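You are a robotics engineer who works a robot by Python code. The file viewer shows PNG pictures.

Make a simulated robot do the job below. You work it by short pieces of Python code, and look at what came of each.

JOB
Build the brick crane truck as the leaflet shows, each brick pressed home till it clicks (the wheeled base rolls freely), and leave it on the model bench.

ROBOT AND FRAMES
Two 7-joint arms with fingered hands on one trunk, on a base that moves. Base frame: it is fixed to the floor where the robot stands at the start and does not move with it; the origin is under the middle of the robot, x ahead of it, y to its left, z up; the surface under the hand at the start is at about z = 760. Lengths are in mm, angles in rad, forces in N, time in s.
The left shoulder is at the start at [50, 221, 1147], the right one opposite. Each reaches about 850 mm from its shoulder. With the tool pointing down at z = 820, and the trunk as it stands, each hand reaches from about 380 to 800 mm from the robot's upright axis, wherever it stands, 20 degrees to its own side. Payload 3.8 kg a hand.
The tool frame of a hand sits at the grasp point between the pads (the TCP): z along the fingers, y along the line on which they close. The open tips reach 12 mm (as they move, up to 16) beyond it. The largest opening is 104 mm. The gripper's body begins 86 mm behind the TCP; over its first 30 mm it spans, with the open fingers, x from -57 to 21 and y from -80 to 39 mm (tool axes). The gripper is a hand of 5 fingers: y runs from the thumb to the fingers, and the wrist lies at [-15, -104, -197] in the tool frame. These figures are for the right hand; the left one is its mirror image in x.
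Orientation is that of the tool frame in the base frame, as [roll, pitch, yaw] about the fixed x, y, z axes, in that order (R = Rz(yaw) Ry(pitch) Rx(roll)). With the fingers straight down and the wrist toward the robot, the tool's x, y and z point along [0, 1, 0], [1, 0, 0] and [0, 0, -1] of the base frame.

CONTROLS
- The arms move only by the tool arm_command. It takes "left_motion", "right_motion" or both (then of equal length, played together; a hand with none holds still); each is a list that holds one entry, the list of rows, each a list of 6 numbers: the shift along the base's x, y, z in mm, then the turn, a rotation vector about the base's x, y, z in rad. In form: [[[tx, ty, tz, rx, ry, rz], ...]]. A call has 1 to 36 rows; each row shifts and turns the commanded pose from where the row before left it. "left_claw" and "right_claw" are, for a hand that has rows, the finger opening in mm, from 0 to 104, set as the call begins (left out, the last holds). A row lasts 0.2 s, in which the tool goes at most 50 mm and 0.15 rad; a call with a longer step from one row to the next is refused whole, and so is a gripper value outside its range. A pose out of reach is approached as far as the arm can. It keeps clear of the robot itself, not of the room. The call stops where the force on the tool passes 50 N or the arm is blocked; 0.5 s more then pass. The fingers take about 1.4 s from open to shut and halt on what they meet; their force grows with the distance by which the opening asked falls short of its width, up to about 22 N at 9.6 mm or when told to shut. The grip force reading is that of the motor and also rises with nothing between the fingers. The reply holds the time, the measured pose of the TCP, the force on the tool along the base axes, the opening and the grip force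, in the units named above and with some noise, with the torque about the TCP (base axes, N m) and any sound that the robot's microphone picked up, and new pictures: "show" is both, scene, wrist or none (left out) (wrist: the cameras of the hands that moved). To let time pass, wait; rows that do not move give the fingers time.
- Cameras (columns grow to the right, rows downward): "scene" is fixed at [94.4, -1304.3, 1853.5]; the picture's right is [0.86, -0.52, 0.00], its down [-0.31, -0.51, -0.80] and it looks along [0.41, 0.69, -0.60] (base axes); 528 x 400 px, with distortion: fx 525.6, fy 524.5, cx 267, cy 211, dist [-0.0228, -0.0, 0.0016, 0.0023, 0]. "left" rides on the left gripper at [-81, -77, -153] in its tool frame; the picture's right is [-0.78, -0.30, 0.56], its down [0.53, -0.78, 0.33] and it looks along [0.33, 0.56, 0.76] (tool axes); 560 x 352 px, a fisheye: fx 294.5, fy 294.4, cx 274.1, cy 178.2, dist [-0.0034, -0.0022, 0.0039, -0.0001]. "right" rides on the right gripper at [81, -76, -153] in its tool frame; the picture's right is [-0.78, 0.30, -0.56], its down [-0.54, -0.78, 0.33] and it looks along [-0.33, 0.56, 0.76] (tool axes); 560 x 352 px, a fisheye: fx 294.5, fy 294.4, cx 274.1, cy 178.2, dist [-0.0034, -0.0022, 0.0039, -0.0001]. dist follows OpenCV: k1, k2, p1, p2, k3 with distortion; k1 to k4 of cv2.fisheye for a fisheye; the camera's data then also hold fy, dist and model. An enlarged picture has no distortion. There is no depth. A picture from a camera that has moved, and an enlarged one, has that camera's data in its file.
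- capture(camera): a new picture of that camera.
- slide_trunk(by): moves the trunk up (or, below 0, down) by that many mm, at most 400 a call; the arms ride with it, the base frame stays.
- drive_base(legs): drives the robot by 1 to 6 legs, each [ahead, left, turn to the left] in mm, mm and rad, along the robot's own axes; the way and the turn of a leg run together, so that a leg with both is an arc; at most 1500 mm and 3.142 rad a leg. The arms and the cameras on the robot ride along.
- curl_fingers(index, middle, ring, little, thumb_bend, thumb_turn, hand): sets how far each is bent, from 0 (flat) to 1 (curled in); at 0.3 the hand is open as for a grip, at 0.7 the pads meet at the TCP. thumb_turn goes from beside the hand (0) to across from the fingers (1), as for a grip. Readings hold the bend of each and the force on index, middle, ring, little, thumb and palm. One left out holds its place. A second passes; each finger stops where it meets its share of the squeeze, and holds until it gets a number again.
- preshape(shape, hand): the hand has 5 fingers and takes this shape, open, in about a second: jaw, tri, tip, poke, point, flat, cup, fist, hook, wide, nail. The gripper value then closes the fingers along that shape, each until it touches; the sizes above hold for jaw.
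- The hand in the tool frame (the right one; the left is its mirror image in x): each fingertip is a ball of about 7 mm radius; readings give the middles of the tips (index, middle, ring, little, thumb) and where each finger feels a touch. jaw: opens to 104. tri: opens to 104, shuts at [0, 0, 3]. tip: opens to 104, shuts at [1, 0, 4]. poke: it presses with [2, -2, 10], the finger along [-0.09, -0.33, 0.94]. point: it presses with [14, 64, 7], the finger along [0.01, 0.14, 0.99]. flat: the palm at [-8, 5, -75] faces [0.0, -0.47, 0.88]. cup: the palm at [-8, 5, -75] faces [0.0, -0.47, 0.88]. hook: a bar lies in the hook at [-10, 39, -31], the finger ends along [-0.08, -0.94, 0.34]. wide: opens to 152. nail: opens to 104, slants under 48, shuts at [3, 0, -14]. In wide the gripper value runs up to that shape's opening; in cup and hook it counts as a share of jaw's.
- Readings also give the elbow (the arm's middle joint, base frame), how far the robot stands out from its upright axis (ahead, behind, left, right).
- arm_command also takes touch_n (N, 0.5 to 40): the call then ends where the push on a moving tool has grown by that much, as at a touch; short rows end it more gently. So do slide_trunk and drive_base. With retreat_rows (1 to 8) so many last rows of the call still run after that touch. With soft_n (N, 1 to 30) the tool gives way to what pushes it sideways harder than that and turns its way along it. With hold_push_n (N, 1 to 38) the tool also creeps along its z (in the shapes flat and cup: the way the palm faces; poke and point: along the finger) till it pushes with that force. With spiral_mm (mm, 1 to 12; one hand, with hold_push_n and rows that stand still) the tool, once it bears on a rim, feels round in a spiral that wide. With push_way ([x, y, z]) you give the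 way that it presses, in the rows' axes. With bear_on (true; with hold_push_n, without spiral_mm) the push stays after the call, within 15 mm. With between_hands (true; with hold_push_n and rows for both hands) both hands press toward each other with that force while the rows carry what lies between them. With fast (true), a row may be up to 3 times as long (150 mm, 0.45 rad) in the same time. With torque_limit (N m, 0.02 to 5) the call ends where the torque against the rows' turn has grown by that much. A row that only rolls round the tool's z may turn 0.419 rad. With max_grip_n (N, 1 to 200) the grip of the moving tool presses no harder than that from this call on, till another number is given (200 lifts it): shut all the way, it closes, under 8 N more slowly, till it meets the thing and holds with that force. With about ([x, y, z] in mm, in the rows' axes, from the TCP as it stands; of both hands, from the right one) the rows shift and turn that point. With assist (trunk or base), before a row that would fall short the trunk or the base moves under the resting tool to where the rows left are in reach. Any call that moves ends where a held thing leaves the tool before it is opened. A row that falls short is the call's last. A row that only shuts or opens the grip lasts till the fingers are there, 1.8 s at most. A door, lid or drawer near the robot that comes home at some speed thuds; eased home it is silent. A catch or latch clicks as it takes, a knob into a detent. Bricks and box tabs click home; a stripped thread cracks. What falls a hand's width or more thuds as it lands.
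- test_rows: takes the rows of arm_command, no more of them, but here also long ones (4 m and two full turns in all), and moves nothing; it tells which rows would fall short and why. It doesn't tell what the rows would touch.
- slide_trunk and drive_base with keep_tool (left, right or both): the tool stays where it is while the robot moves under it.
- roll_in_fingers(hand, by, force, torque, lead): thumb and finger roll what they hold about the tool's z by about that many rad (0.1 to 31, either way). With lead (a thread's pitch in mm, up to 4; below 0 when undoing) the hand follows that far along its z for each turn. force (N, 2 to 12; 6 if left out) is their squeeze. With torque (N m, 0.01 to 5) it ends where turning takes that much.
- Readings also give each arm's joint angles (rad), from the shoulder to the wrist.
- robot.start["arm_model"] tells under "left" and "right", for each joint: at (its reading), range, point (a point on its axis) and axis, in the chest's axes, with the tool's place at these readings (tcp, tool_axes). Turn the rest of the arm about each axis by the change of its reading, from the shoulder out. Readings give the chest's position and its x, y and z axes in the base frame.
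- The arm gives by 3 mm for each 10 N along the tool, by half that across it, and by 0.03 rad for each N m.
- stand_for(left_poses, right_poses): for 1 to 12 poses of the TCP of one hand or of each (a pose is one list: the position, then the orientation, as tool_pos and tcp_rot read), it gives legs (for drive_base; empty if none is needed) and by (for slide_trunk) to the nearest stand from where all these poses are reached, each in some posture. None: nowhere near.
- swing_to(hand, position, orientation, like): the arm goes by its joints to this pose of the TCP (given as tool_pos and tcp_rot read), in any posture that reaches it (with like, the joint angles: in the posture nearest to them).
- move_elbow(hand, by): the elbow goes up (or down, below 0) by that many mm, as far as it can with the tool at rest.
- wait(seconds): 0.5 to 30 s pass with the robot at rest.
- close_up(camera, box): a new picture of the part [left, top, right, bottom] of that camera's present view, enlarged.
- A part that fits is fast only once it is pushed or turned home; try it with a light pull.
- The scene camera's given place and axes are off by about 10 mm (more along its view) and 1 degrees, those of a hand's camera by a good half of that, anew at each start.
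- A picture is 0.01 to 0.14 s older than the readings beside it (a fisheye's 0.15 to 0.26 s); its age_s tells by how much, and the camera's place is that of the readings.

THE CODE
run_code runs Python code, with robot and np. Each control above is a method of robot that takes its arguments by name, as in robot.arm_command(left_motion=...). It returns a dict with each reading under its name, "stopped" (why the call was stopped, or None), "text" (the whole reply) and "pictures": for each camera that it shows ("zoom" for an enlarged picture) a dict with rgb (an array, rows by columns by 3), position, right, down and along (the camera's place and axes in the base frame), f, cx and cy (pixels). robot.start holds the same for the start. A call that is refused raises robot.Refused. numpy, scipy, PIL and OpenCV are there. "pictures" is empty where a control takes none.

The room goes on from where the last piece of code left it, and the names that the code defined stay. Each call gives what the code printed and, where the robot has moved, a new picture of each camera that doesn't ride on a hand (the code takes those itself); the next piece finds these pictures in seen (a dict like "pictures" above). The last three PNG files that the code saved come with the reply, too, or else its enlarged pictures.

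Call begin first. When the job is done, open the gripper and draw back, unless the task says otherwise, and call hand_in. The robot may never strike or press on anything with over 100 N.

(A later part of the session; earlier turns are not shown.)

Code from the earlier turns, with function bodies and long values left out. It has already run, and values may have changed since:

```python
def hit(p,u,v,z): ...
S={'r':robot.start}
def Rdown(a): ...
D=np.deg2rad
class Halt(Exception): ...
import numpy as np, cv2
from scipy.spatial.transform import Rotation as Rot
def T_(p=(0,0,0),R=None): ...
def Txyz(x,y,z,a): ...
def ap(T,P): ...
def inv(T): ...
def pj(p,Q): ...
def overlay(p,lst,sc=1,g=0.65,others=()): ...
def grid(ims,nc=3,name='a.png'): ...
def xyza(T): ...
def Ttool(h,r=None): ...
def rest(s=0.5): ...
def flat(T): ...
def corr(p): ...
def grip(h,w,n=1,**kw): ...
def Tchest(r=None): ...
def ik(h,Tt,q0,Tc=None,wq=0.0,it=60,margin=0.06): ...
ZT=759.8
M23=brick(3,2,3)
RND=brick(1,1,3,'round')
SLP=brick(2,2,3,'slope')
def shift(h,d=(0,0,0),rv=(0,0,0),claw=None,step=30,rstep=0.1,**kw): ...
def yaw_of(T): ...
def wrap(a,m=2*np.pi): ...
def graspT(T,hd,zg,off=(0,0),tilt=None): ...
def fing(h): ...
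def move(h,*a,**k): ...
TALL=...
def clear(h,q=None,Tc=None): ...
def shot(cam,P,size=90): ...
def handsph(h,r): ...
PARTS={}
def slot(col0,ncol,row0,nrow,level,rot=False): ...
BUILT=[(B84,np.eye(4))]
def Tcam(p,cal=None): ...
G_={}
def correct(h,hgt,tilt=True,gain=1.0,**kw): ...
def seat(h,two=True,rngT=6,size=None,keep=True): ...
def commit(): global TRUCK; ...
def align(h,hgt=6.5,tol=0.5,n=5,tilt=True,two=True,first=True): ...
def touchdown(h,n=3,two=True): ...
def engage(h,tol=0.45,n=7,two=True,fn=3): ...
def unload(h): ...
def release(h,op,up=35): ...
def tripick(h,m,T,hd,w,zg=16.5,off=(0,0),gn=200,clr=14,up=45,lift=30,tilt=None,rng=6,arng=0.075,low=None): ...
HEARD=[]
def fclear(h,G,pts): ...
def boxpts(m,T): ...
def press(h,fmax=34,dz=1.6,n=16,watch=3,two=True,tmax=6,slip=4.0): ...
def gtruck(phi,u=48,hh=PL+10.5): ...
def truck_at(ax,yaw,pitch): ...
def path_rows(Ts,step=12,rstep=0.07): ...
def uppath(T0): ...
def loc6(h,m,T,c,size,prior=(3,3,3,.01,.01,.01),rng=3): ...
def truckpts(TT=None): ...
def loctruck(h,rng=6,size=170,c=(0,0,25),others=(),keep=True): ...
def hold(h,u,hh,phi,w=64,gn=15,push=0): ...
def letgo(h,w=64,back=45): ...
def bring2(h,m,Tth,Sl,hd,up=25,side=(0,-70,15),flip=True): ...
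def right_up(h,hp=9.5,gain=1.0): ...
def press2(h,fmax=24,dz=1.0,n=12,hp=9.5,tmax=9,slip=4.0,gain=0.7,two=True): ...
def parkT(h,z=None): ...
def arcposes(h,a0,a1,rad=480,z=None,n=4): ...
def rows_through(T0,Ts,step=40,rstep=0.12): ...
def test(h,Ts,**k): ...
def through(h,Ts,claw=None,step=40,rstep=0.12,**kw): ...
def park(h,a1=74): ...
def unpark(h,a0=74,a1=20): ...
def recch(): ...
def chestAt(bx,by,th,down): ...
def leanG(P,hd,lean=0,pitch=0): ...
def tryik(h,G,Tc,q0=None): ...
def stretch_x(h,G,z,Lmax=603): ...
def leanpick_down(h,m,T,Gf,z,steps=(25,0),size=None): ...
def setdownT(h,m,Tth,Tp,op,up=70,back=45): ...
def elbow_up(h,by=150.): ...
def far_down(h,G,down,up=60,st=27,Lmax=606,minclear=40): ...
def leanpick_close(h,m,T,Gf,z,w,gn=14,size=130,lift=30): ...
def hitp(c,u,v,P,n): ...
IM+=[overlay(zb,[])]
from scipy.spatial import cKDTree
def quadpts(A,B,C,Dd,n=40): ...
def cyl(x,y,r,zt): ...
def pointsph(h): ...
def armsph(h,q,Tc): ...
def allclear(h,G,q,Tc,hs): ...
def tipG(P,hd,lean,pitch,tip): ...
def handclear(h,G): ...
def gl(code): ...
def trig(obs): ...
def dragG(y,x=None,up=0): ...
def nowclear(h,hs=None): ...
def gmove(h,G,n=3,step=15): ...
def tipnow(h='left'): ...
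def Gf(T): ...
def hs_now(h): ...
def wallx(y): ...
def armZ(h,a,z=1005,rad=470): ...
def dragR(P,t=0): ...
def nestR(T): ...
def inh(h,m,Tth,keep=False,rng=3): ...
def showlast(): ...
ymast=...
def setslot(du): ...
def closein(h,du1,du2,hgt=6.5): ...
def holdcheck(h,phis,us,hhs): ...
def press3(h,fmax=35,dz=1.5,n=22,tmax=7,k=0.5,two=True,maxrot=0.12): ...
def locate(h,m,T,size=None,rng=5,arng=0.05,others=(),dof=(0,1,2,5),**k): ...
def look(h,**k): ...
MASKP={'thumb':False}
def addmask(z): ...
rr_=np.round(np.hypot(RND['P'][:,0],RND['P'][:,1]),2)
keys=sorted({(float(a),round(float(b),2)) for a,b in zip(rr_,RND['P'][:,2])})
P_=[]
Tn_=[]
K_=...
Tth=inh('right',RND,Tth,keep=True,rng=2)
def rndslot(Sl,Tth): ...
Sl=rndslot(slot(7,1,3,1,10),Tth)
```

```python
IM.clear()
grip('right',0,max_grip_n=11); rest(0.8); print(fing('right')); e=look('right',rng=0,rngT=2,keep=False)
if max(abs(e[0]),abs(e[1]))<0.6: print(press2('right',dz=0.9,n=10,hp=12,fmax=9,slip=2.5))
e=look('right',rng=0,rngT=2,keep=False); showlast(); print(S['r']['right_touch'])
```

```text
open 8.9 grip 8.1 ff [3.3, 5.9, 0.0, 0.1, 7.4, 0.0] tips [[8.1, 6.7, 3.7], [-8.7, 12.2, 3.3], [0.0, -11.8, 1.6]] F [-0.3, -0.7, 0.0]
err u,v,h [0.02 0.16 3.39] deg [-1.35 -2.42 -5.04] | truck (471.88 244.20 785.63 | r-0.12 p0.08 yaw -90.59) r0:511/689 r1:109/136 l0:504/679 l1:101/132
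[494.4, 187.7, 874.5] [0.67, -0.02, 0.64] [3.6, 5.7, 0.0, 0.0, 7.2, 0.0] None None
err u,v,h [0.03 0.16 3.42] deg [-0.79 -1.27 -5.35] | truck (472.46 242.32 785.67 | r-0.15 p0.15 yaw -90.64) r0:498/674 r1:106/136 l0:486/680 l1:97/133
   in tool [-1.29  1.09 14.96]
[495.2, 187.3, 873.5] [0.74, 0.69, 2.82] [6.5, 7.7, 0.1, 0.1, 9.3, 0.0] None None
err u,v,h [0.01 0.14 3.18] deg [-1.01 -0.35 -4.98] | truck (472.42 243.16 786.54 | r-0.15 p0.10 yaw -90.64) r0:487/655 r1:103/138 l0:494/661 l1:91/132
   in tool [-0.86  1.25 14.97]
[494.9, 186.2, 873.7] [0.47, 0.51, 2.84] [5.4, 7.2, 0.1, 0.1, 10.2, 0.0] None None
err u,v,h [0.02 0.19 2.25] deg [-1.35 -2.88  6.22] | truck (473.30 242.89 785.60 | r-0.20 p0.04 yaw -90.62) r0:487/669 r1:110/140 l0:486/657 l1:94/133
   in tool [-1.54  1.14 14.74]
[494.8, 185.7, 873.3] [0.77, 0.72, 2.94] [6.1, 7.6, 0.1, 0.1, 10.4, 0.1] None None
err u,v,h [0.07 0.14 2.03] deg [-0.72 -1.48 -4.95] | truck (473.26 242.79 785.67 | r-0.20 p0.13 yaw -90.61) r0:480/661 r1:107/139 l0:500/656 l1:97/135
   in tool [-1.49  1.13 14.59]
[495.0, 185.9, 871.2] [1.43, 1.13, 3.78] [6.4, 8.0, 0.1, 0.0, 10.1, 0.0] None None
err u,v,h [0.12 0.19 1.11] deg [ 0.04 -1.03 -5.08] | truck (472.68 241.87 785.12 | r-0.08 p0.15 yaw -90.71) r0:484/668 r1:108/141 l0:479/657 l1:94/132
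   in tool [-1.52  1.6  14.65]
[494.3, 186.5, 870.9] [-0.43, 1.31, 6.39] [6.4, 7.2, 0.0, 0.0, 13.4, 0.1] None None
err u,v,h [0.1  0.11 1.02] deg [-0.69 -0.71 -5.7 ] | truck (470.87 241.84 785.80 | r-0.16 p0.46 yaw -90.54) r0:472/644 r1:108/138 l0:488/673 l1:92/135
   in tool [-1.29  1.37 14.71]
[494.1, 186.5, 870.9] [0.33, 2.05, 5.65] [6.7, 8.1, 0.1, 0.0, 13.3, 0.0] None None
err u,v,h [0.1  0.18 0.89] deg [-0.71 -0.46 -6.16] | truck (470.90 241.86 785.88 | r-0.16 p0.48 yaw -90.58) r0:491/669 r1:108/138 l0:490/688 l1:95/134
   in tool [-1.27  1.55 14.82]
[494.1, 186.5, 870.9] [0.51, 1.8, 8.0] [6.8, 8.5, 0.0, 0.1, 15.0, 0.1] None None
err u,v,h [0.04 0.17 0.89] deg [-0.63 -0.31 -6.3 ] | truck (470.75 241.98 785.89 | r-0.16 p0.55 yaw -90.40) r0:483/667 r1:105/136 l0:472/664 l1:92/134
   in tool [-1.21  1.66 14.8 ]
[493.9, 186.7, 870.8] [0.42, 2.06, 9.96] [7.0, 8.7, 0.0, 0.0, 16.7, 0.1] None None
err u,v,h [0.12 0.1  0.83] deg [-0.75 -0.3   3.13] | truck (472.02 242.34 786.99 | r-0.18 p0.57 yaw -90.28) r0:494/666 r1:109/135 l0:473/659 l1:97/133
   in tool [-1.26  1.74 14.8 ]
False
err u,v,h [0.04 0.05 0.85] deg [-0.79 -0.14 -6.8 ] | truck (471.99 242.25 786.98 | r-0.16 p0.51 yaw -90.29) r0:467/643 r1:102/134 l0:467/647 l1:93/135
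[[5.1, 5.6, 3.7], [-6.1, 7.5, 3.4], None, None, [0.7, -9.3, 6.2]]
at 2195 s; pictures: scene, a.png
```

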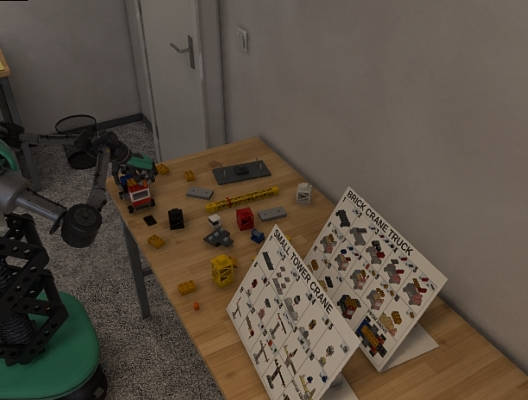

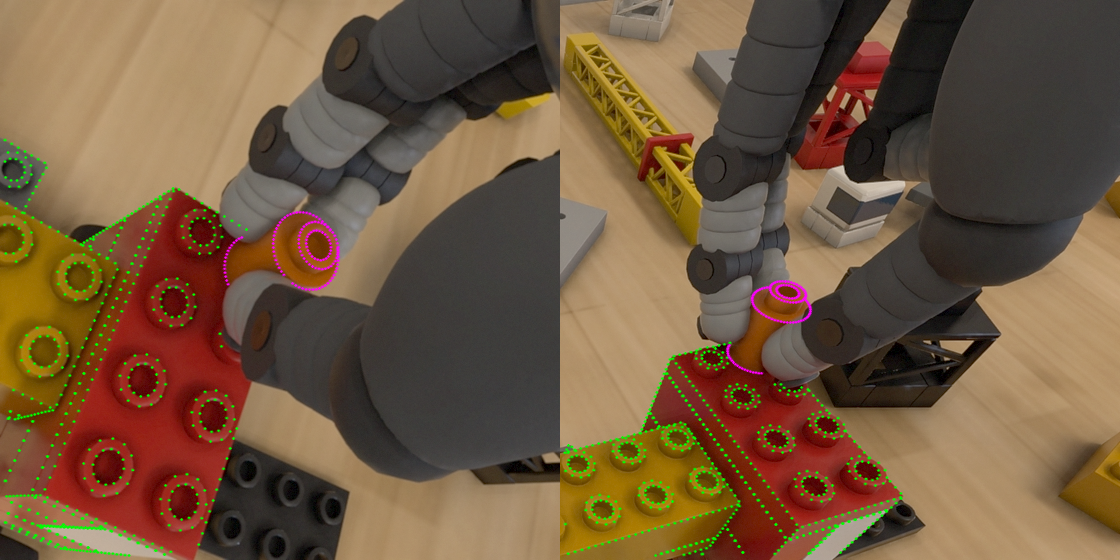

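```python
IM.clear()
def regrip_up(h,op,up,gn):
    unload(h); grip(h,op); rest(); T0=Ttool(h); shift(h,[0,0,up]); rest()
    grip(h,0,max_grip_n=gn); rest(1.2); print(fing(h))
    G_['Tth']=T_([0,0,up])@G_['Tth']; return look(h,rng=2,rngT=2,keep=False)
e=regrip_up('right',19,3.0,11); print(G_['Tth'][:3,3])
if max(abs(e[0]),abs(e[1]))<0.6: print(press2('right',dz=0.9,n=8,hp=15,fmax=9,slip=2.5,gain=0.4))
e=look('right',rng=0,rngT=2,keep=False); showlast(); print(S['r']['right_touch'])
```

```text
open 10.5 grip 6.8 ff [2.6, 4.0, 0.0, 0.0, 5.8, 0.0] tips [[8.2, 9.1, 3.3], [-8.5, 11.1, 3.4], [-0.1, -12.2, 1.9]] F [1.6, -0.3, 0.2]
err u,v,h [-0.12  0.16  0.79] deg [-0.18  1.9  -6.94] | truck (470.93 242.12 785.18 | r-0.08 p0.15 yaw -91.42) r0:482/643 r1:104/131 l0:502/675 l1:98/124
[-0.75  0.99 17.12]
[494.6, 187.1, 872.5] [0.3, 0.36, 0.15] [2.7, 4.0, 0.1, 0.0, 6.0, 0.0] None None
err u,v,h [-0.05  0.16  0.7 ] deg [-0.38  1.98 -1.19] | truck (470.64 242.17 785.13 | r-0.14 p0.15 yaw -91.09) r0:512/679 r1:106/132 l0:507/712 l1:99/124
   in tool [-0.75  0.98 17.08]
[494.6, 187.1, 872.5] [0.24, 0.98, 0.19] [2.6, 4.1, 0.0, 0.0, 6.2, 0.1] None None
err u,v,h [-0.08  0.16  0.76] deg [-0.43  2.03 -5.44] | truck (470.68 242.22 785.24 | r-0.16 p0.20 yaw -91.10) r0:514/679 r1:106/132 l0:516/712 l1:93/123
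   in tool [-0.72  0.93 16.97]
[495.2, 187.7, 874.2] [0.42, 0.23, 3.35] [3.8, 6.7, 0.0, 0.0, 9.6, 0.0] None None
err u,v,h [-0.05  0.13  0.62] deg [-0.21  1.59  7.31] | truck (470.51 242.28 785.36 | r-0.19 p0.26 yaw -90.95) r0:508/682 r1:110/132 l0:502/704 l1:88/118
   in tool [-1.11  1.   16.81]
  NOTE ['heard: click']
[494.7, 188.8, 873.3] [-0.8, 0.19, 5.54] [3.9, 6.9, 0.0, 0.0, 10.5, 0.0] click None
True
err u,v,h [-0.    0.24  0.28] deg [ 0.64 -0.17 -1.57] | truck (471.27 242.63 785.58 | r-0.13 p0.28 yaw -90.86) r0:505/672 r1:108/135 l0:495/671 l1:86/117
[[4.3, 5.3, 3.1], [-7.5, 6.9, 4.1], None, None, [-1.2, -6.9, 2.9]]
at 2210 s; pictures: scene, a.png
```

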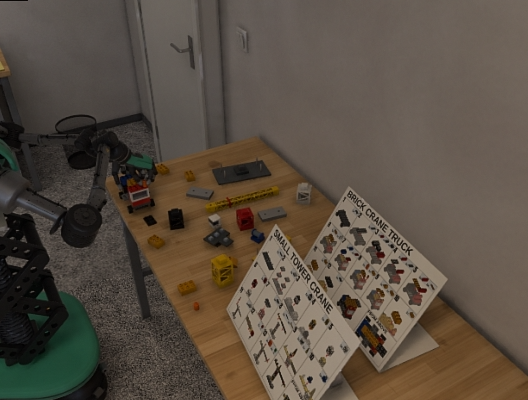

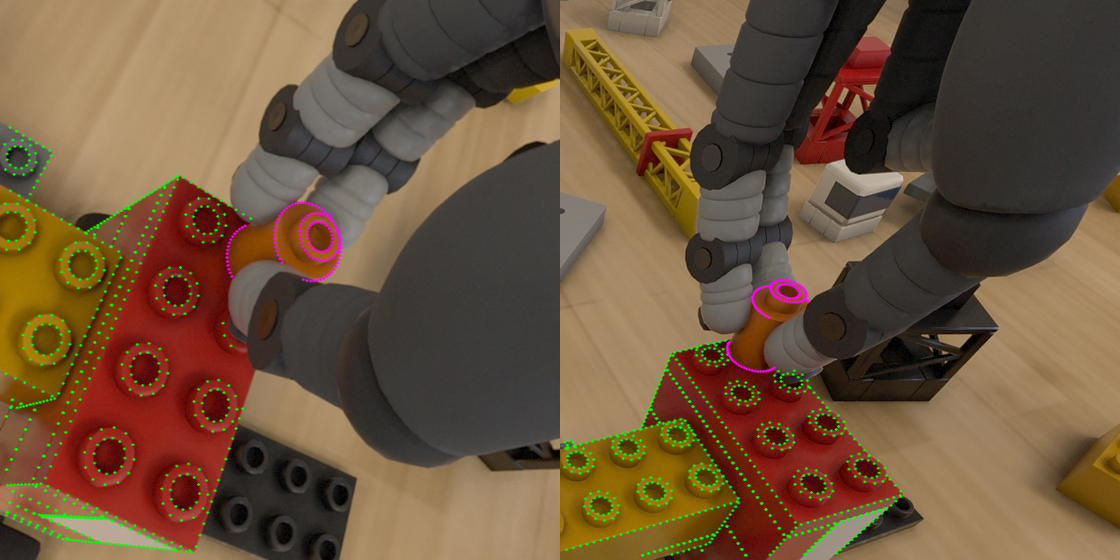

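```python
IM.clear()
release('right',26,up=35); MASKP['thumb']=False; e=seat('right',size=110)
if abs(e[2])<0.6: commit()
print(len(BUILT)); TALL[-1]=(472,242,72,880); IM.clear()
shift('right',[0,-50,25]); 
To=Txyz(437.6,-336.5,ZT,0); G=graspT(To,0,16.5); q,e_=ik('right',G,S['r']['right_joint angles']); print(allclear('right',G,q,Tchest(),hs_now('right')),fclear('right',G,ymast))
move('right',[430,-330,930],Rdown(0),quiet=True); rest(); print(clear('right'))
MASKP['thumb']='right'
Tth=tripick('right',RND,To,0,13,zg=16.3,gn=7,clr=15,lift=25,arng=0)
Tth=inh('right',RND,T_([-0.8,0.5,16.3],Rot.from_euler('xyz',[180,0,90],degrees=True).as_matrix()),keep=True,rng=2)
grid(IM[-3:],3)
```

```text
seat u,v,h [0.11 0.14 0.22] deg [ 0.42 -0.21 -8.66] | truck (471.36 241.86 787.33 | r-0.36 p0.16 yaw -90.77) r0:608/838 r1:124/148 l0:580/775 l1:114/144
14
{'leaf': 302, 'leaf2': 72, 'tall': 59, 'wall': 582, 'bench': 4} 58.62212315797082
{'leaf': (151, 'hand'), 'wall': (592, 'hand'), 'tall': (128, 'hand'), 'bench': (245, 'wrist')}
seen (438.37 -335.28 759.93 | r0.00 p0.00 yaw 0.00) 110 155
seen (437.24 -336.85 760.92 | r0.00 p0.00 yaw 0.00) 111 155
to go [  0.     1.38 -20.89]
off by [0.02 0.69 0.66]
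open 6.8 grip 6.7 ff [3.0, 3.9, 0.1, 0.0, 6.7, 0.0] tips [[8.9, 7.0, 4.4], [-9.2, 9.0, 4.3], [0.5, -14.6, 2.9]] F [0.2, 0.9, 0.3]
open 6.7 grip 7.1 ff [2.9, 4.3, 0.0, 0.0, 6.7, 0.0] tips [[8.9, 7.0, 4.4], [-9.2, 9.0, 4.3], [0.5, -14.6, 2.9]] F [0.6, 0.5, -0.9] [[4.9, 4.6, 4.4], [-5.8, 5.9, 3.7], None, None, [0.3, -7.9, 3.3]]
held (439.91 -338.71 782.11 | r0.46 p0.55 yaw -0.10) | in tool [-1.03  0.49 18.12] 86 139 [0.178, 0.154, 0.343, 0.003, 0.004]
in tool [-1.02  0.48 18.08] deg [-179.6   -0.9   90.1] 85 139 [2.9, 4.2, 0.1, 0.0, 6.7, 0.1] 6.7
at 2231 s; pictures: scene, a.png
```

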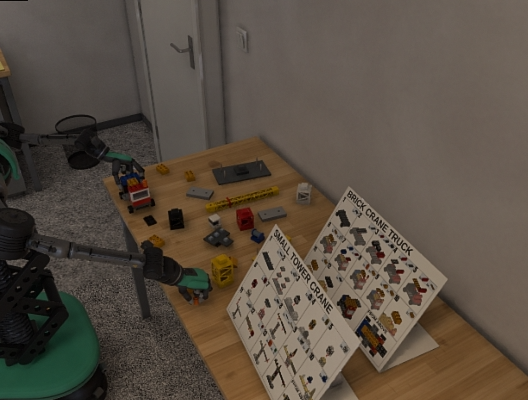

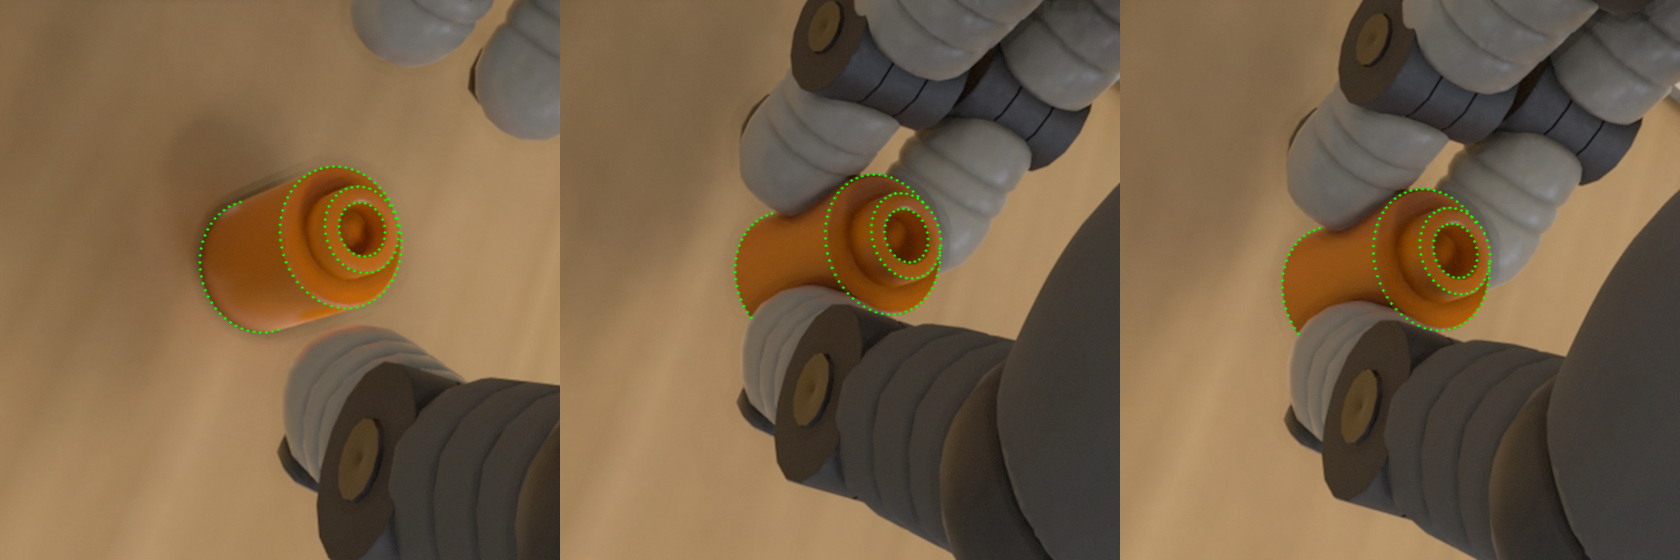

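```python
IM.clear()
through('right',[T_([455,-300,860],Rdown(0)),T_([455,-100,895],Rdown(0)),T_([452,110,905],Rdown(0))],step=30)
Tth=inh('right',RND,Tth,rng=2)
if S['r']['right_opening']<4: raise Halt('lost')
Sl=rndslot(slot(7,1,0,1,10),Tth)
bring2('right',RND,Tth,Sl,0,up=16,side=(0,-40,10),flip=False)
e=look('right',rng=2,rngT=4,keep=False); print(G_['Tth'][:3,3])
correct('right',9)
e=align('right',hgt=6,tol=0.4,first=False,n=6)
e=touchdown('right',n=1.5); ok=engage('right',fn=1.5,tol=0.4); print(ok,G_['Tth'][:3,3])
showlast()
```

```text
in tool [-0.7   0.18 17.4 ] deg [179.9  -1.   90. ] 89 140 [3.4, 5.4, 0.0, 0.0, 6.9, 0.0] 6.8
[right] t=2240.1 p=[442.8 187.2 889.3] rpy=[-3.14, 0.0, 1.568] F=[-0.5, -0.6, 0.0] open=6.8 grip=7.1
{'leaf': (402, 'elbow'), 'wall': (578, 'hand'), 'tall': (32, 'hand'), 'bench': (204, 'wrist')} [1.033, 0.735, -1.042, 2.192, 0.562, -1.639, 1.159]
err u,v,h [-0.73 -4.86 17.73] deg [-0.8  -0.16 -2.82] | truck (473.56 241.52 785.64 | r0.03 p0.04 yaw -90.87) r0:639/1052 r1:104/140 l0:770/1077 l1:97/134
[-0.26  0.08 16.96]
err u,v,h [ 0.04 -0.6   8.41] deg [ 0.12 -0.13  1.43] | truck (471.94 240.91 786.73 | r-0.07 p0.01 yaw -90.67) r0:589/1018 r1:99/139 l0:707/1023 l1:102/131
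err u,v,h [ 0.15 -0.08  5.56] deg [ 0.09 -0.34  2.7 ] | truck (472.01 243.13 785.41 | r-0.10 p0.03 yaw -90.64) r0:584/1011 r1:111/140 l0:697/1018 l1:104/129
[right] t=2245.2 p=[449.8 186.4 876.4] rpy=[3.126, 0.005, 1.568] F=[0.0, -0.7, 1.7] open=6.8 grip=8.0 STOP:stopped in row 7 ( None
err u,v,h [-0.83  1.3   4.33] deg [-0.45 -1.07  4.03] | truck (472.50 242.42 785.50 | r-0.06 p-0.03 yaw -90.58) r0:596/1035 r1:106/140 l0:684/1034 l1:104/132
[-0.19, -0.25, 1.46]
err u,v,h [0.12 0.02 3.19] deg [ 0.61 -0.73 -4.13] | truck (472.12 242.04 785.91 | r-0.10 p-0.03 yaw -90.87) r0:602/1029 r1:110/142 l0:690/1024 l1:112/132
  F [-0.36, -0.09, 1.25] None
True [-0.23 -0.15 16.31]
at 2249 s; pictures: scene, a.png
```

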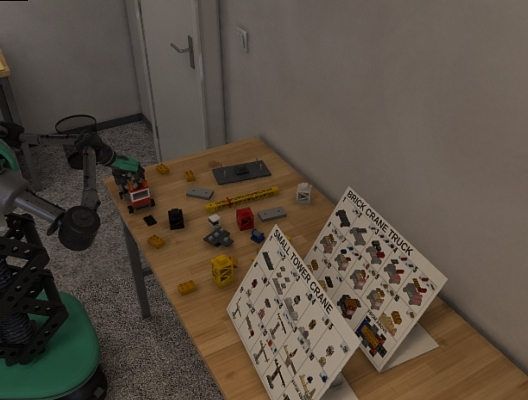

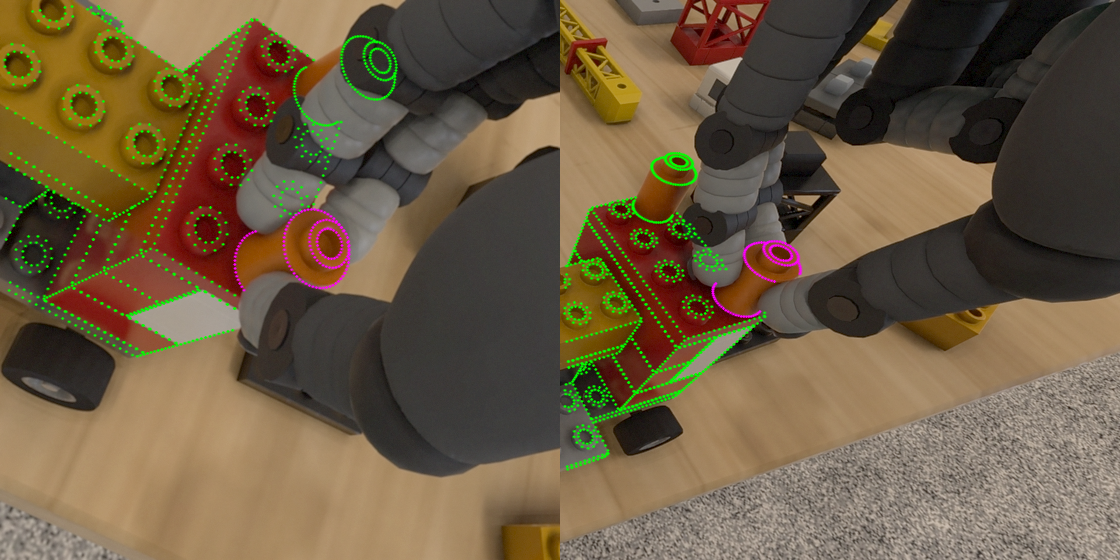

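```python
IM.clear()
grip('right',0,max_grip_n=11); rest(0.8); print(fing('right')); e=look('right',rng=0,rngT=2,keep=False)
if max(abs(e[0]),abs(e[1]))<0.6: print(press2('right',dz=0.9,n=11,hp=13,fmax=8,slip=2.5,gain=0.5))
e=look('right',rng=0,rngT=2,keep=False); showlast(); print(S['r']['right_touch'])
```

```text
open 7.5 grip 10.7 ff [6.1, 8.3, 0.0, 0.1, 10.7, 0.0] tips [[8.9, 7.0, 4.4], [-8.7, 10.8, 4.3], [-0.1, -12.6, 2.3]] F [0.1, 0.4, 0.6]
err u,v,h [0.07 0.   3.67] deg [-1.34 -0.19  6.63] | truck (470.73 242.55 785.85 | r-0.11 p0.01 yaw -91.02) r0:592/1026 r1:102/132 l0:693/1026 l1:99/127
[447.7, 186.6, 875.5] [0.1, -0.18, 0.97] [5.4, 8.2, 0.0, 0.0, 10.8, 0.0] None None
err u,v,h [0.05 0.01 3.56] deg [-1.45 -0.61 -6.07] | truck (470.63 242.41 786.02 | r-0.11 p-0.01 yaw -90.98) r0:589/1030 r1:103/132 l0:671/1029 l1:96/127
   in tool [ 0.03 -0.34 15.76]
[447.0, 186.3, 874.6] [1.05, -0.81, 2.55] [5.8, 9.3, 0.1, 0.0, 11.0, 0.0] None None
err u,v,h [0.08 0.02 3.07] deg [-1.   -1.24  6.02] | truck (471.30 241.19 785.65 | r-0.13 p0.01 yaw -90.89) r0:611/1027 r1:104/132 l0:683/1026 l1:96/128
   in tool [-0.29 -0.04 15.72]
[447.3, 185.8, 875.2] [0.64, 0.05, 2.54] [6.1, 9.1, 0.1, 0.0, 10.8, 0.0] None None
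err u,v,h [0.09 0.01 2.92] deg [-0.72 -0.57 -5.67] | truck (470.67 242.19 785.32 | r-0.11 p0.08 yaw -90.82) r0:584/1021 r1:102/132 l0:667/1018 l1:94/126
   in tool [-0.07 -0.03 15.58]
[447.7, 187.9, 872.9] [1.72, -0.53, 2.96] [6.0, 9.2, 0.0, 0.0, 11.1, 0.0] None None
err u,v,h [ 0.09 -0.02  1.9 ] deg [-1.23 -0.87  5.98] | truck (470.88 241.63 785.32 | r-0.10 p0.01 yaw -90.81) r0:575/1017 r1:100/133 l0:698/1035 l1:95/126
   in tool [-0.2   0.05 15.56]
[447.9, 186.7, 871.2] [1.57, 0.21, 2.92] [6.2, 9.1, 0.0, 0.0, 10.8, 0.1] None None
err u,v,h [0.19 0.05 0.35] deg [-0.8   0.01 -6.6 ] | truck (472.77 241.72 785.40 | r-0.07 p0.05 yaw -90.78) r0:570/1017 r1:102/132 l0:692/1033 l1:90/125
   in tool [-0.08  0.31 15.81]
  NOTE ['heard: click']
[448.0, 186.9, 870.7] [0.71, -0.07, 4.75] [6.1, 9.2, 0.0, 0.0, 11.6, 0.1] click None
True
err u,v,h [0.26 0.18 0.05] deg [-0.36 -0.25 12.34] | truck (472.63 241.90 785.46 | r-0.03 p0.06 yaw -90.70) r0:569/1018 r1:103/132 l0:675/1043 l1:88/126
[[6.6, 4.4, 3.3], [-6.2, 5.7, 3.5], None, None, [0.7, -7.4, 2.2]]
at 2260 s; pictures: scene, a.png
```

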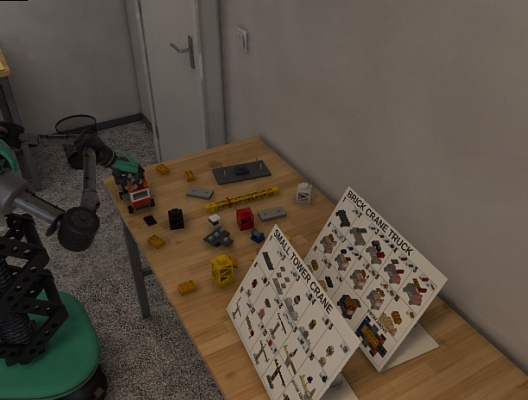

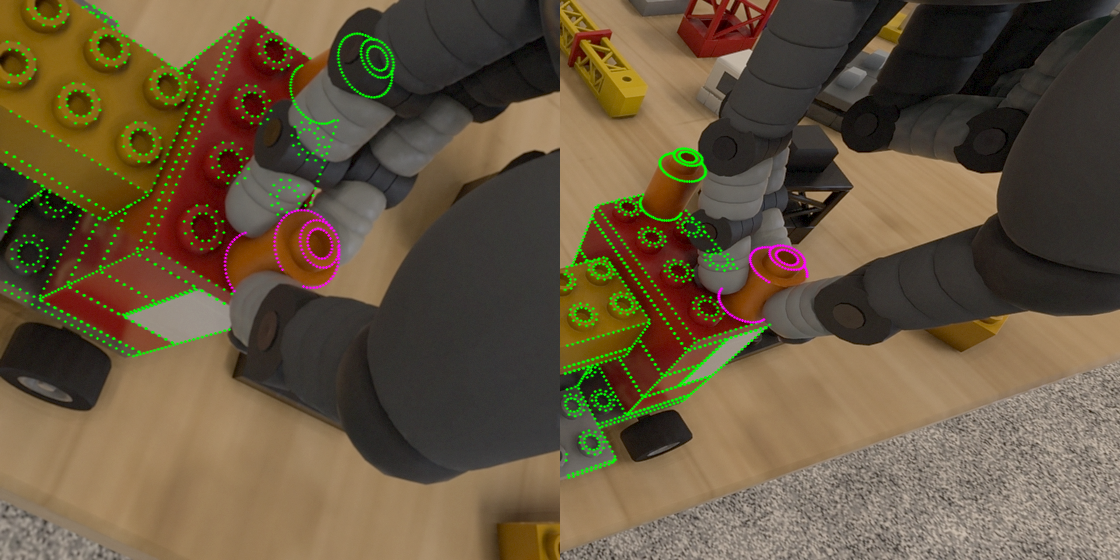

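```python
IM.clear()
release('right',23,up=35); MASKP['thumb']=False; e=seat('right',size=110)
if abs(e[2])<0.6: commit()
print(len(BUILT)); IM.clear()
shift('right',[0,-50,25]); move('right',[415,70,960],Rdown(D(40)),quiet=True)
letgo('left'); move('left',[560,400,900],Rdown(D(10)),quiet=True)
Tth=tripick('left',M23,PARTS['yelF'],D(10),32,zg=13.8,gn=14,clr=14,lift=30)
grid(IM,3)
```

```text
seat u,v,h [0.21 0.04 0.15] deg [-0.23 -0.65  4.11] | truck (472.96 241.59 784.91 | r-0.05 p-0.01 yaw -89.97) r0:745/1053 r1:128/155 l0:792/1087 l1:109/142
15
seen (628.46 385.79 758.76 | r0.00 p0.00 yaw -80.02) 245 265
seen (629.92 384.77 758.71 | r0.00 p0.00 yaw -80.07) 245 277
to go [ -0.26   1.85 -24.94]
off by [-1.21  0.43  1.61]
off by [ 0.1  -1.15  1.  ]
off by [ 0.75  0.47 -0.65]
open 26.1 grip 13.7 ff [6.2, 7.1, 0.0, 0.0, 13.2, 0.1] tips [[-8.4, 18.8, 3.2], [9.0, 17.7, 4.0], [-0.8, -23.4, 2.4]] F [0.3, 1.2, 0.2]
open 26.3 grip 13.7 ff [6.3, 7.1, 0.1, 0.0, 13.4, 0.0] tips [[-8.4, 18.8, 3.2], [9.0, 17.7, 4.0], [-0.8, -23.4, 2.4]] F [-0.3, -0.1, -0.7] [[-9.0, 14.7, 4.2], [9.2, 13.9, 4.0], None, None, [0.1, -18.4, 2.8]]
held (629.89 386.16 789.95 | r0.18 p-0.62 yaw -78.46) | in tool [ 0.05 -1.62 14.5 ] 173 213 [0.084, 0.107, 0.154, 0.003, 0.002, 0.002]
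at 2284 s; pictures: scene, a.png
```

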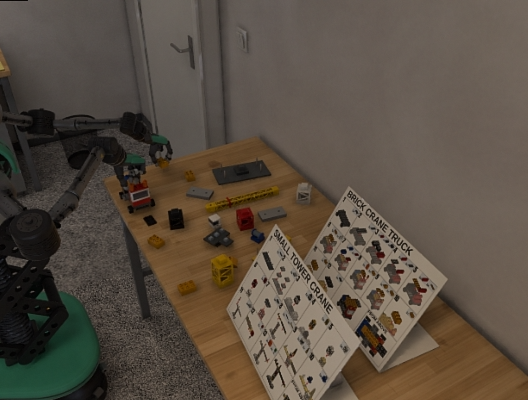

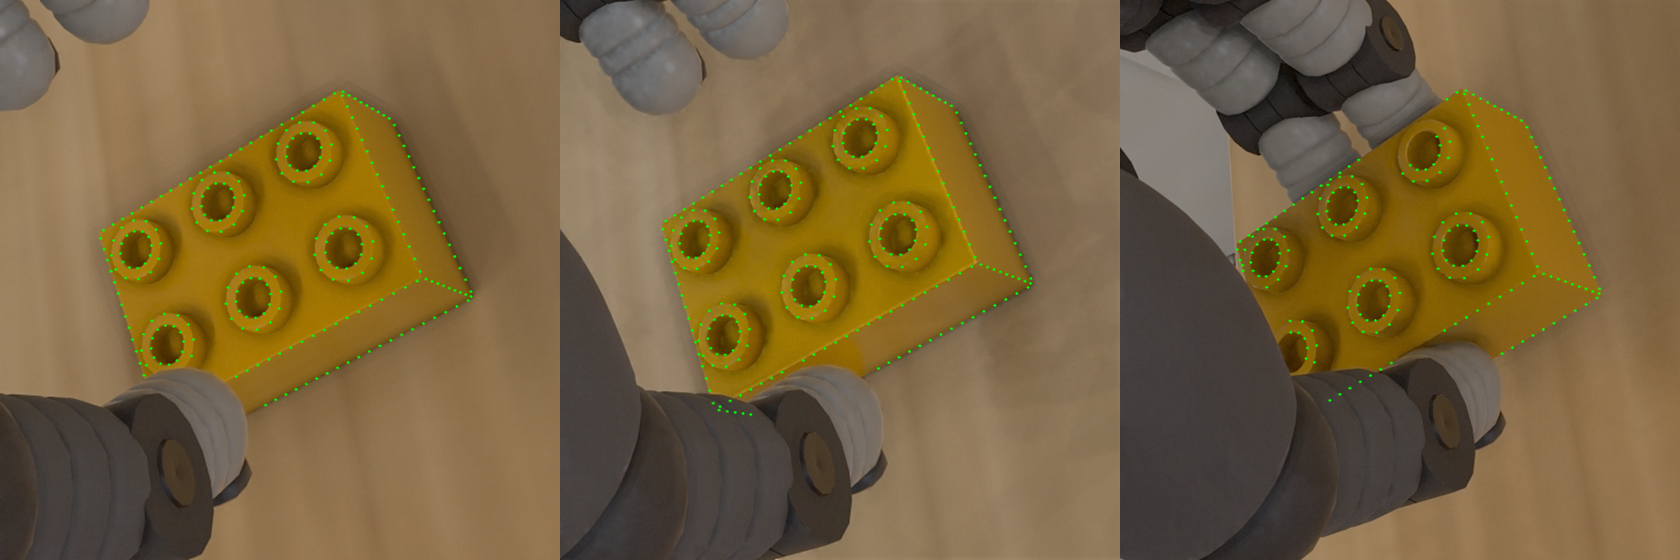

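```python
IM.clear()
shift('left',[0,0,110]); 
bring2('left',M23,Tth,T_([-8,0,0])@slot(3,3,1,2,8),0,up=20,side=(0,25,25))
e=look('left',rng=4,rngT=5,keep=False)
if closein('left',5,3):
    grip('left',0,max_grip_n=200); rest(0.8); e=look('left',rng=0,rngT=2,keep=False)
    if max(abs(e[0]),abs(e[1]))<0.6: print(press('left',fmax=27,dz=1.6,watch=3))
    e=look('left',rng=0,rngT=2,keep=False)
showlast()
```

```text
[left] t=2290.2 p=[475.4 240.7 876.9] rpy=[-3.139, -0.002, 1.546] F=[0.0, -0.4, -0.5] open=26.1 grip=13.7
{'leaf': (592, 'hand'), 'wall': (546, 'hand'), 'tall': (18, 'hand'), 'bench': (176, 'elbow')} [1.073, 0.276, -1.115, 1.827, 0.384, -1.681, 1.121]
err u,v,h [ 0.33  0.36 15.78] deg [-1.06 -0.07  0.72] | truck (472.24 240.60 786.00 | r-0.23 p-0.15 yaw -90.81) l0:1042/1358 l1:161/196 r0:1055/1514 r1:133/185
err u,v,h [-4.75  0.41 15.82] deg [-1.07 -0.12  0.75] | truck (472.17 240.61 785.94 | r-0.24 p-0.16 yaw -90.82) l0:1111/1436 l1:161/194 r0:1080/1537 r1:136/184
err u,v,h [ 0.17 -0.8   7.46] deg [-0.16  0.25  0.01] | truck (471.81 241.01 785.40 | r-0.26 p-0.13 yaw -90.76) l0:1024/1294 l1:187/205 r0:1041/1451 r1:140/183
[ 7.98  0.   57.16]
err u,v,h [-2.74 -0.76  7.64] deg [-0.14  0.18  0.01] | truck (471.77 241.06 785.35 | r-0.26 p-0.13 yaw -90.77) l0:1038/1310 l1:181/205 r0:1047/1467 r1:147/182
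err u,v,h [-1.06  0.01  7.21] deg [ 0.19 -0.04  0.01] | truck (473.84 240.64 785.23 | r-0.19 p-0.11 yaw -90.80) l0:1024/1304 l1:178/202 r0:1062/1474 r1:132/162
err u,v,h [-0.17  0.02  6.28] deg [ 0.19 -0.03  0.02] | truck (471.26 240.46 785.58 | r-0.19 p-0.20 yaw -90.84) l0:1027/1285 l1:161/186 r0:1060/1472 r1:126/156
[left] t=2297.2 p=[473.8 232.8 865. ] rpy=[3.122, -0.001, 1.535] F=[-0.1, -0.4, 1.5] open=26.1 grip=14.3 STOP:stopped in row  None
err u,v,h [-0.33  0.18  3.17] deg [0.12 0.55 0.18] | truck (473.30 241.32 784.14 | r-0.23 p-0.21 yaw -90.81) l0:1041/1289 l1:172/194 r0:1047/1470 r1:141/164
[-0.4, 0.18, 1.23]
engaged True
err u,v,h [-0.36  0.2   3.11] deg [-0.09  0.65  0.27] | truck (473.24 241.25 784.28 | r-0.24 p-0.20 yaw -90.82) l0:1030/1277 l1:164/191 r0:1054/1465 r1:131/158
[473.8, 232.4, 864.9] [-0.47, -0.14, 3.9] [10.7, 11.9, 0.1, 0.1, 23.0, 0.0] [[-7.5, 17.6, 4.0], [-0.5, -22.5, 2.8]] None None
[473.6, 231.6, 863.0] [-0.25, 0.06, 6.09] [10.7, 11.8, 0.0, 0.0, 23.3, 0.0] [[-7.5, 17.6, 4.0], [-0.5, -22.5, 2.8]] None None
[473.4, 231.8, 862.9] [1.57, -0.19, 6.07] [11.2, 12.5, 0.0, 0.0, 22.5, 0.0] [[-7.5, 17.6, 4.0], [-0.5, -22.5, 2.8]] None None
err u,v,h [-0.32  0.15  3.01] deg [-0.13  0.79  0.26] | truck (473.18 240.95 784.22 | r-0.25 p-0.21 yaw -90.82) l0:1019/1262 l1:167/190 r0:1068/1477 r1:113/138
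   in tool [ 0.26 -1.91 17.85]
[473.6, 231.4, 862.6] [-0.01, 0.23, 9.15] [11.0, 12.3, 0.0, 0.1, 23.7, 0.1] [[-7.5, 17.6, 4.0], [-0.5, -22.5, 2.8]] None None
[474.3, 231.2, 862.8] [1.05, -0.14, 10.97] [11.3, 13.1, 0.0, 0.0, 23.3, 0.0] [[-7.5, 17.6, 4.0], [-0.5, -22.5, 2.8]] None None
[474.2, 231.1, 862.6] [1.16, -0.1, 12.93] [11.5, 13.2, 0.0, 0.0, 23.5, 0.0] [[-7.5, 17.6, 4.0], [-0.5, -22.5, 2.8]] None None
err u,v,h [-0.29  0.18  2.69] deg [0.13 0.9  0.2 ] | truck (472.91 240.68 785.93 | r-0.25 p-0.14 yaw -90.85) l0:1001/1265 l1:160/186 r0:995/1483 r1:110/129
   in tool [ 0.4  -1.82 17.44]
[473.8, 232.7, 860.7] [0.36, 0.24, 12.17] [11.1, 13.2, 0.0, 0.0, 24.0, 0.0] [[-7.5, 17.6, 4.0], [-0.5, -22.5, 2.8]] None None
  NOTE ['heard: click']
[473.8, 232.5, 860.3] [1.0, -0.4, 13.87] [11.5, 13.4, 0.0, 0.1, 23.9, 0.0] [[-7.5, 17.6, 4.0], [-0.5, -22.5, 2.8]] click None
True
err u,v,h [-0.12 -0.26  0.26] deg [-0.37  0.82  0.14] | truck (472.97 240.98 785.23 | r-0.24 p-0.11 yaw -90.80) l0:982/1253 l1:156/183 r0:906/1445 r1:100/135
at 2309 s; pictures: scene, a.png
```

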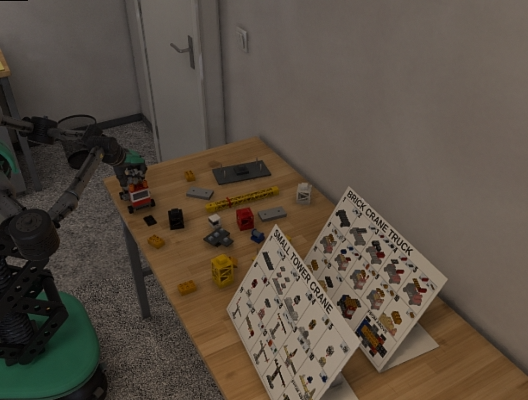

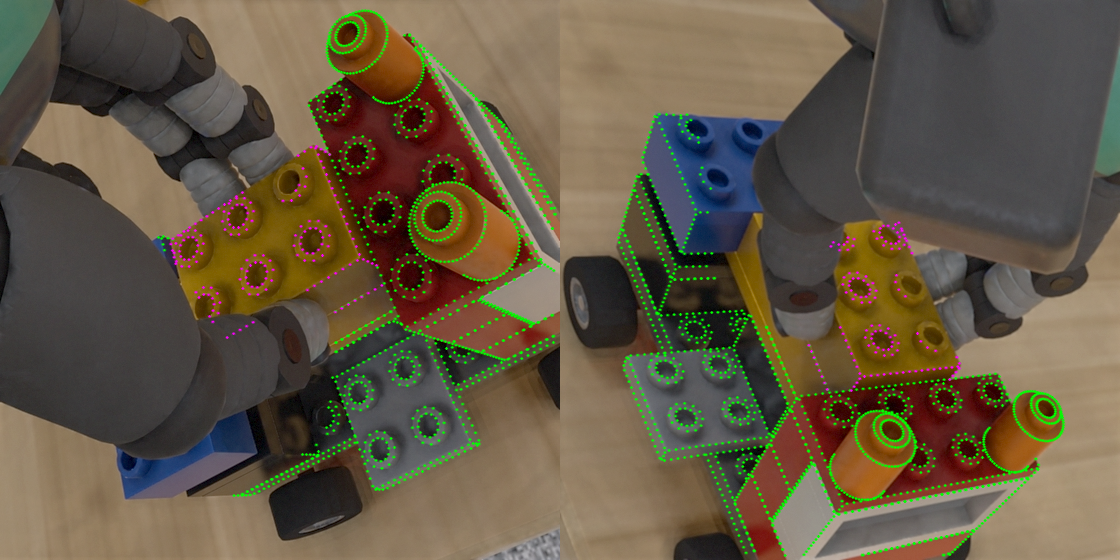

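```python
IM.clear()
release('left',44,up=45); e=seat('left')
if abs(e[2])<0.6: commit()
print(len(BUILT)); IM.clear()
shift('left',[0,40,25]); move('left',[440,440,950],Rdown(D(-35)),quiet=True)
move('right',[560,-170,960],Rdown(D(-40)),quiet=True,claw=46); rest(); print(clear('right'),S['r']['right_joint angles'])
Ts_,i,z=locate('right',SLP,PARTS['slope'],size=110,rng=5); print(xyza(Ts_),i['inl'],i['nvis']); IM.append(overlay(z,[(SLP,Ts_)])); PARTS['slope']=Ts_
zsl=shot('right',[620,-205,780],300); IM.append(overlay(zsl,[]))
for lean in (0,-10,-20,-30):
    G=leanG(ap(Ts_,[0,0,12]),yaw_of(Ts_)+np.pi,D(lean)); q,e_=ik('right',G,S['r']['right_joint angles']); print(lean,np.round(G[:3,2],2),round(fclear('right',G,ymast)),round(e_),np.round(q,2))
grid(IM,2)
```

```text
seat u,v,h [ 0.01 -0.28  0.24] deg [-0.52  0.41  0.17] | truck (472.53 242.54 785.01 | r-0.15 p-0.11 yaw -90.82) l0:1225/1556 l1:205/225 r0:1206/1688 r1:195/227
16
{'leaf': (206, 'hand'), 'wall': (477, 'hand'), 'tall': (136, 'hand'), 'bench': (272, 'wrist')} [1.079, 1.101, -0.695, 1.614, 0.747, -1.517, 0.991]
(612.01 -226.88 758.15 | r0.00 p0.00 yaw 148.70) 132 180
0 [ 0.  0. -1.] 3 0 [ 0.97  0.89 -0.79  1.03  0.72 -0.93  0.69]
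-10 [-0.09 -0.15 -0.98] 12 0 [ 1.03  0.82 -0.86  0.99  0.56 -1.04  0.71]
-20 [-0.18 -0.29 -0.94] 23 0 [ 1.1   0.74 -0.94  0.93  0.43 -1.13  0.71]
-30 [-0.26 -0.43 -0.87] 33 0 [ 1.15  0.65 -1.02  0.82  0.31 -1.2   0.69]
at 2323 s; pictures: scene, a.png
```

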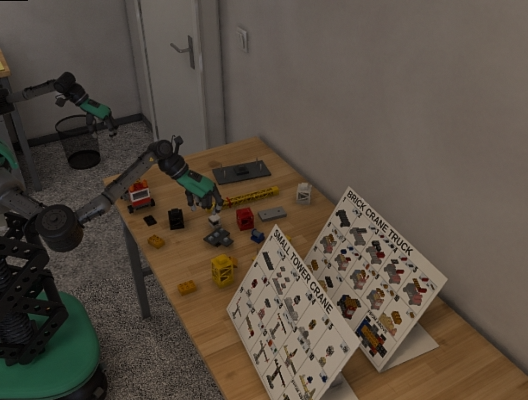

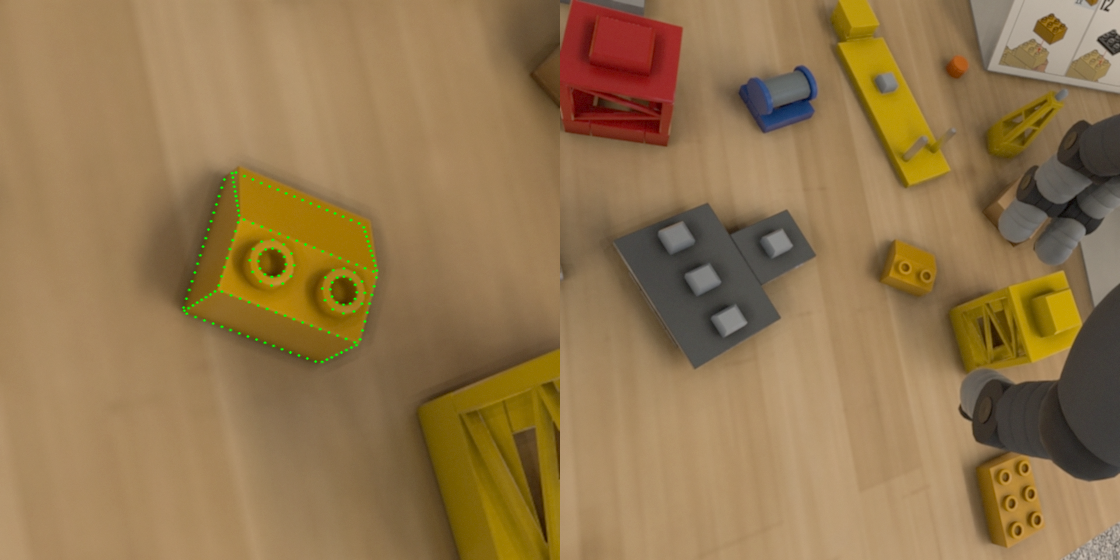

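```python
IM.clear()
c_=corr(zsl); TPc=np.array([hit(c_,u-560,v,ZT+30) for u,v in [(697,368),(780,318),(765,285),(815,253),(789,210),(707,205),(612,241)]]); print(np.round(TPc))
tee=np.vstack([[TPc[i]+(TPc[(i+1)%7]-TPc[i])*t+[0,0,dz] for t in np.linspace(0,1,15) for dz in (-15,0,10)] for i in range(7)])
Ts_=flat(Ts_); Ts_[2,3]=ZT
def cageG(T): return leanG(ap(T,[1.1,0,12.3]),yaw_of(T)+np.pi,D(-17))
path=[Ts_,Txyz(603,-200,ZT,D(149)),Txyz(565,-178,ZT,D(160)),Txyz(530,-160,ZT,D(190)),Txyz(515,-150,ZT,D(222))]
for a,b_ in zip(path[:-1],path[1:]):
    for t in (0,0.33,0.66,1):
        T=Txyz(*(a[:3,3]*(1-t)+b_[:3,3]*t),yaw_of(a)+wrap(yaw_of(b_)-yaw_of(a))*t); G=cageG(T); bp=boxpts(SLP,T)
        print(np.round(T[:2,3]),'mast',round(fclear('right',G,ymast)),'tee',round(fclear('right',G,tee)),'yelC',round(fclear('right',G,boxpts(M23,PARTS['yelC']))),'part-mast',round(cKDTree(ymast).query(bp)[0].min()),'part-tee',round(cKDTree(tee).query(bp)[0].min()))
```

```text
[[ 577.  -90.  790.]
 [ 593. -132.  790.]
 [ 613. -128.  790.]
 [ 626. -158.  790.]
 [ 655. -148.  790.]
 [ 662. -107.  790.]
 [ 648.  -63.  790.]]
[ 612. -227.] mast 20 tee 43 yelC 104 part-mast 27 part-tee 51
[ 609. -218.] mast 22 tee 38 yelC 105 part-mast 33 part-tee 45
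[ 606. -209.] mast 26 tee 33 yelC 107 part-mast 39 part-tee 39
[ 603. -200.] mast 31 tee 29 yelC 110 part-mast 45 part-tee 32
[ 603. -200.] mast 31 tee 29 yelC 110 part-mast 45 part-tee 32
[ 590. -193.] mast 32 tee 24 yelC 103 part-mast 46 part-tee 32
[ 578. -185.] mast 34 tee 16 yelC 96 part-mast 49 part-tee 34
[ 565. -178.] mast 39 tee 14 yelC 92 part-mast 56 part-tee 37
[ 565. -178.] mast 39 tee 14 yelC 92 part-mast 56 part-tee 37
[ 553. -172.] mast 48 tee 18 yelC 84 part-mast 63 part-tee 35
[ 542. -166.] mast 57 tee 10 yelC 77 part-mast 70 part-tee 40
[ 530. -160.] mast 64 tee 18 yelC 72 part-mast 75 part-tee 50
[ 530. -160.] mast 64 tee 18 yelC 72 part-mast 75 part-tee 50
[ 525. -157.] mast 69 tee 25 yelC 66 part-mast 76 part-tee 56
[ 520. -153.] mast 73 tee 31 yelC 61 part-mast 78 part-tee 58
[ 515. -150.] mast 77 tee 36 yelC 56 part-mast 81 part-tee 59
at 2323 s; pictures: none, as the robot has not moved
```

```python
IM.clear()
path=[Ts_,Txyz(603,-205,ZT,D(149)),Txyz(560,-192,ZT,D(155)),Txyz(520,-175,ZT,D(180)),Txyz(505,-160,ZT,D(222))]
def interpT(path,n=4):
    o=[]
    for a,b_ in zip(path[:-1],path[1:]):
        for t in np.linspace(0,1,n+1)[1:]: o.append(Txyz(*(a[:3,3]*(1-t)+b_[:3,3]*t),yaw_of(a)+wrap(yaw_of(b_)-yaw_of(a))*t))
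    return o
print(np.min([[fclear('right',cageG(T),p_) for p_ in (ymast,tee,boxpts(M23,PARTS['yelC']))] for T in interpT(path)],axis=0))
grip('right',44)
move('right',cageG(Ts_)[:3,3]+[0,10,110],cageG(Ts_)[:3,:3],quiet=True)
gmove('right',T_([0,3,55])@cageG(Ts_))
Ts_,i,z=locate('right',SLP,Ts_,size=110,rng=4); print(xyza(Ts_),i['inl'],i['nvis'])
Ts_,z=leanpick_down('right',SLP,Ts_,cageG,z,size=100)
grip('right',0,max_grip_n=3.5); rest(1.5); print(fing('right'),S['r']['right_touch'])
Ts2,i,z=locate('right',SLP,Ts_,size=100,rng=2,dof=range(6),prior=(9,9,3,.1,.1,.3)); print(xyza(Ts2),i['inl'],i['nvis']); IM.append(overlay(z,[(SLP,Ts2)])); grid(IM,2)
```

```text
[20.85 28.66 45.41]
(611.07 -227.03 760.37 | r0.00 p0.00 yaw 148.68) 137 179
elbow [220.5, -138.3, 1030.7] 137
(610.72 -227.90 760.82 | r0.00 p0.00 yaw 148.71) 126 172 off [ -0.23   0.41 -27.21]
elbow [221.9, -128.9, 1019.6] 116
(610.39 -226.97 760.00 | r0.00 p0.00 yaw 148.73) 127 173 off [-0.43  0.5   0.82]
open 26.6 grip 3.2 ff [3.4, 1.1, 0.0, 0.1, 2.7, 0.0] tips [[8.9, 18.4, 4.3], [-8.7, 16.9, 4.1], [0.3, -24.3, 3.3]] F [0.2, -1.2, 2.1] [[11.5, 16.0, 8.2], [-4.7, 13.9, 10.5], None, None, [-0.4, -17.0, 2.5]]
(608.39 -227.25 759.82 | r0.53 p-1.30 yaw 148.47) 110 158
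at 2335 s; pictures: scene, a.png
```

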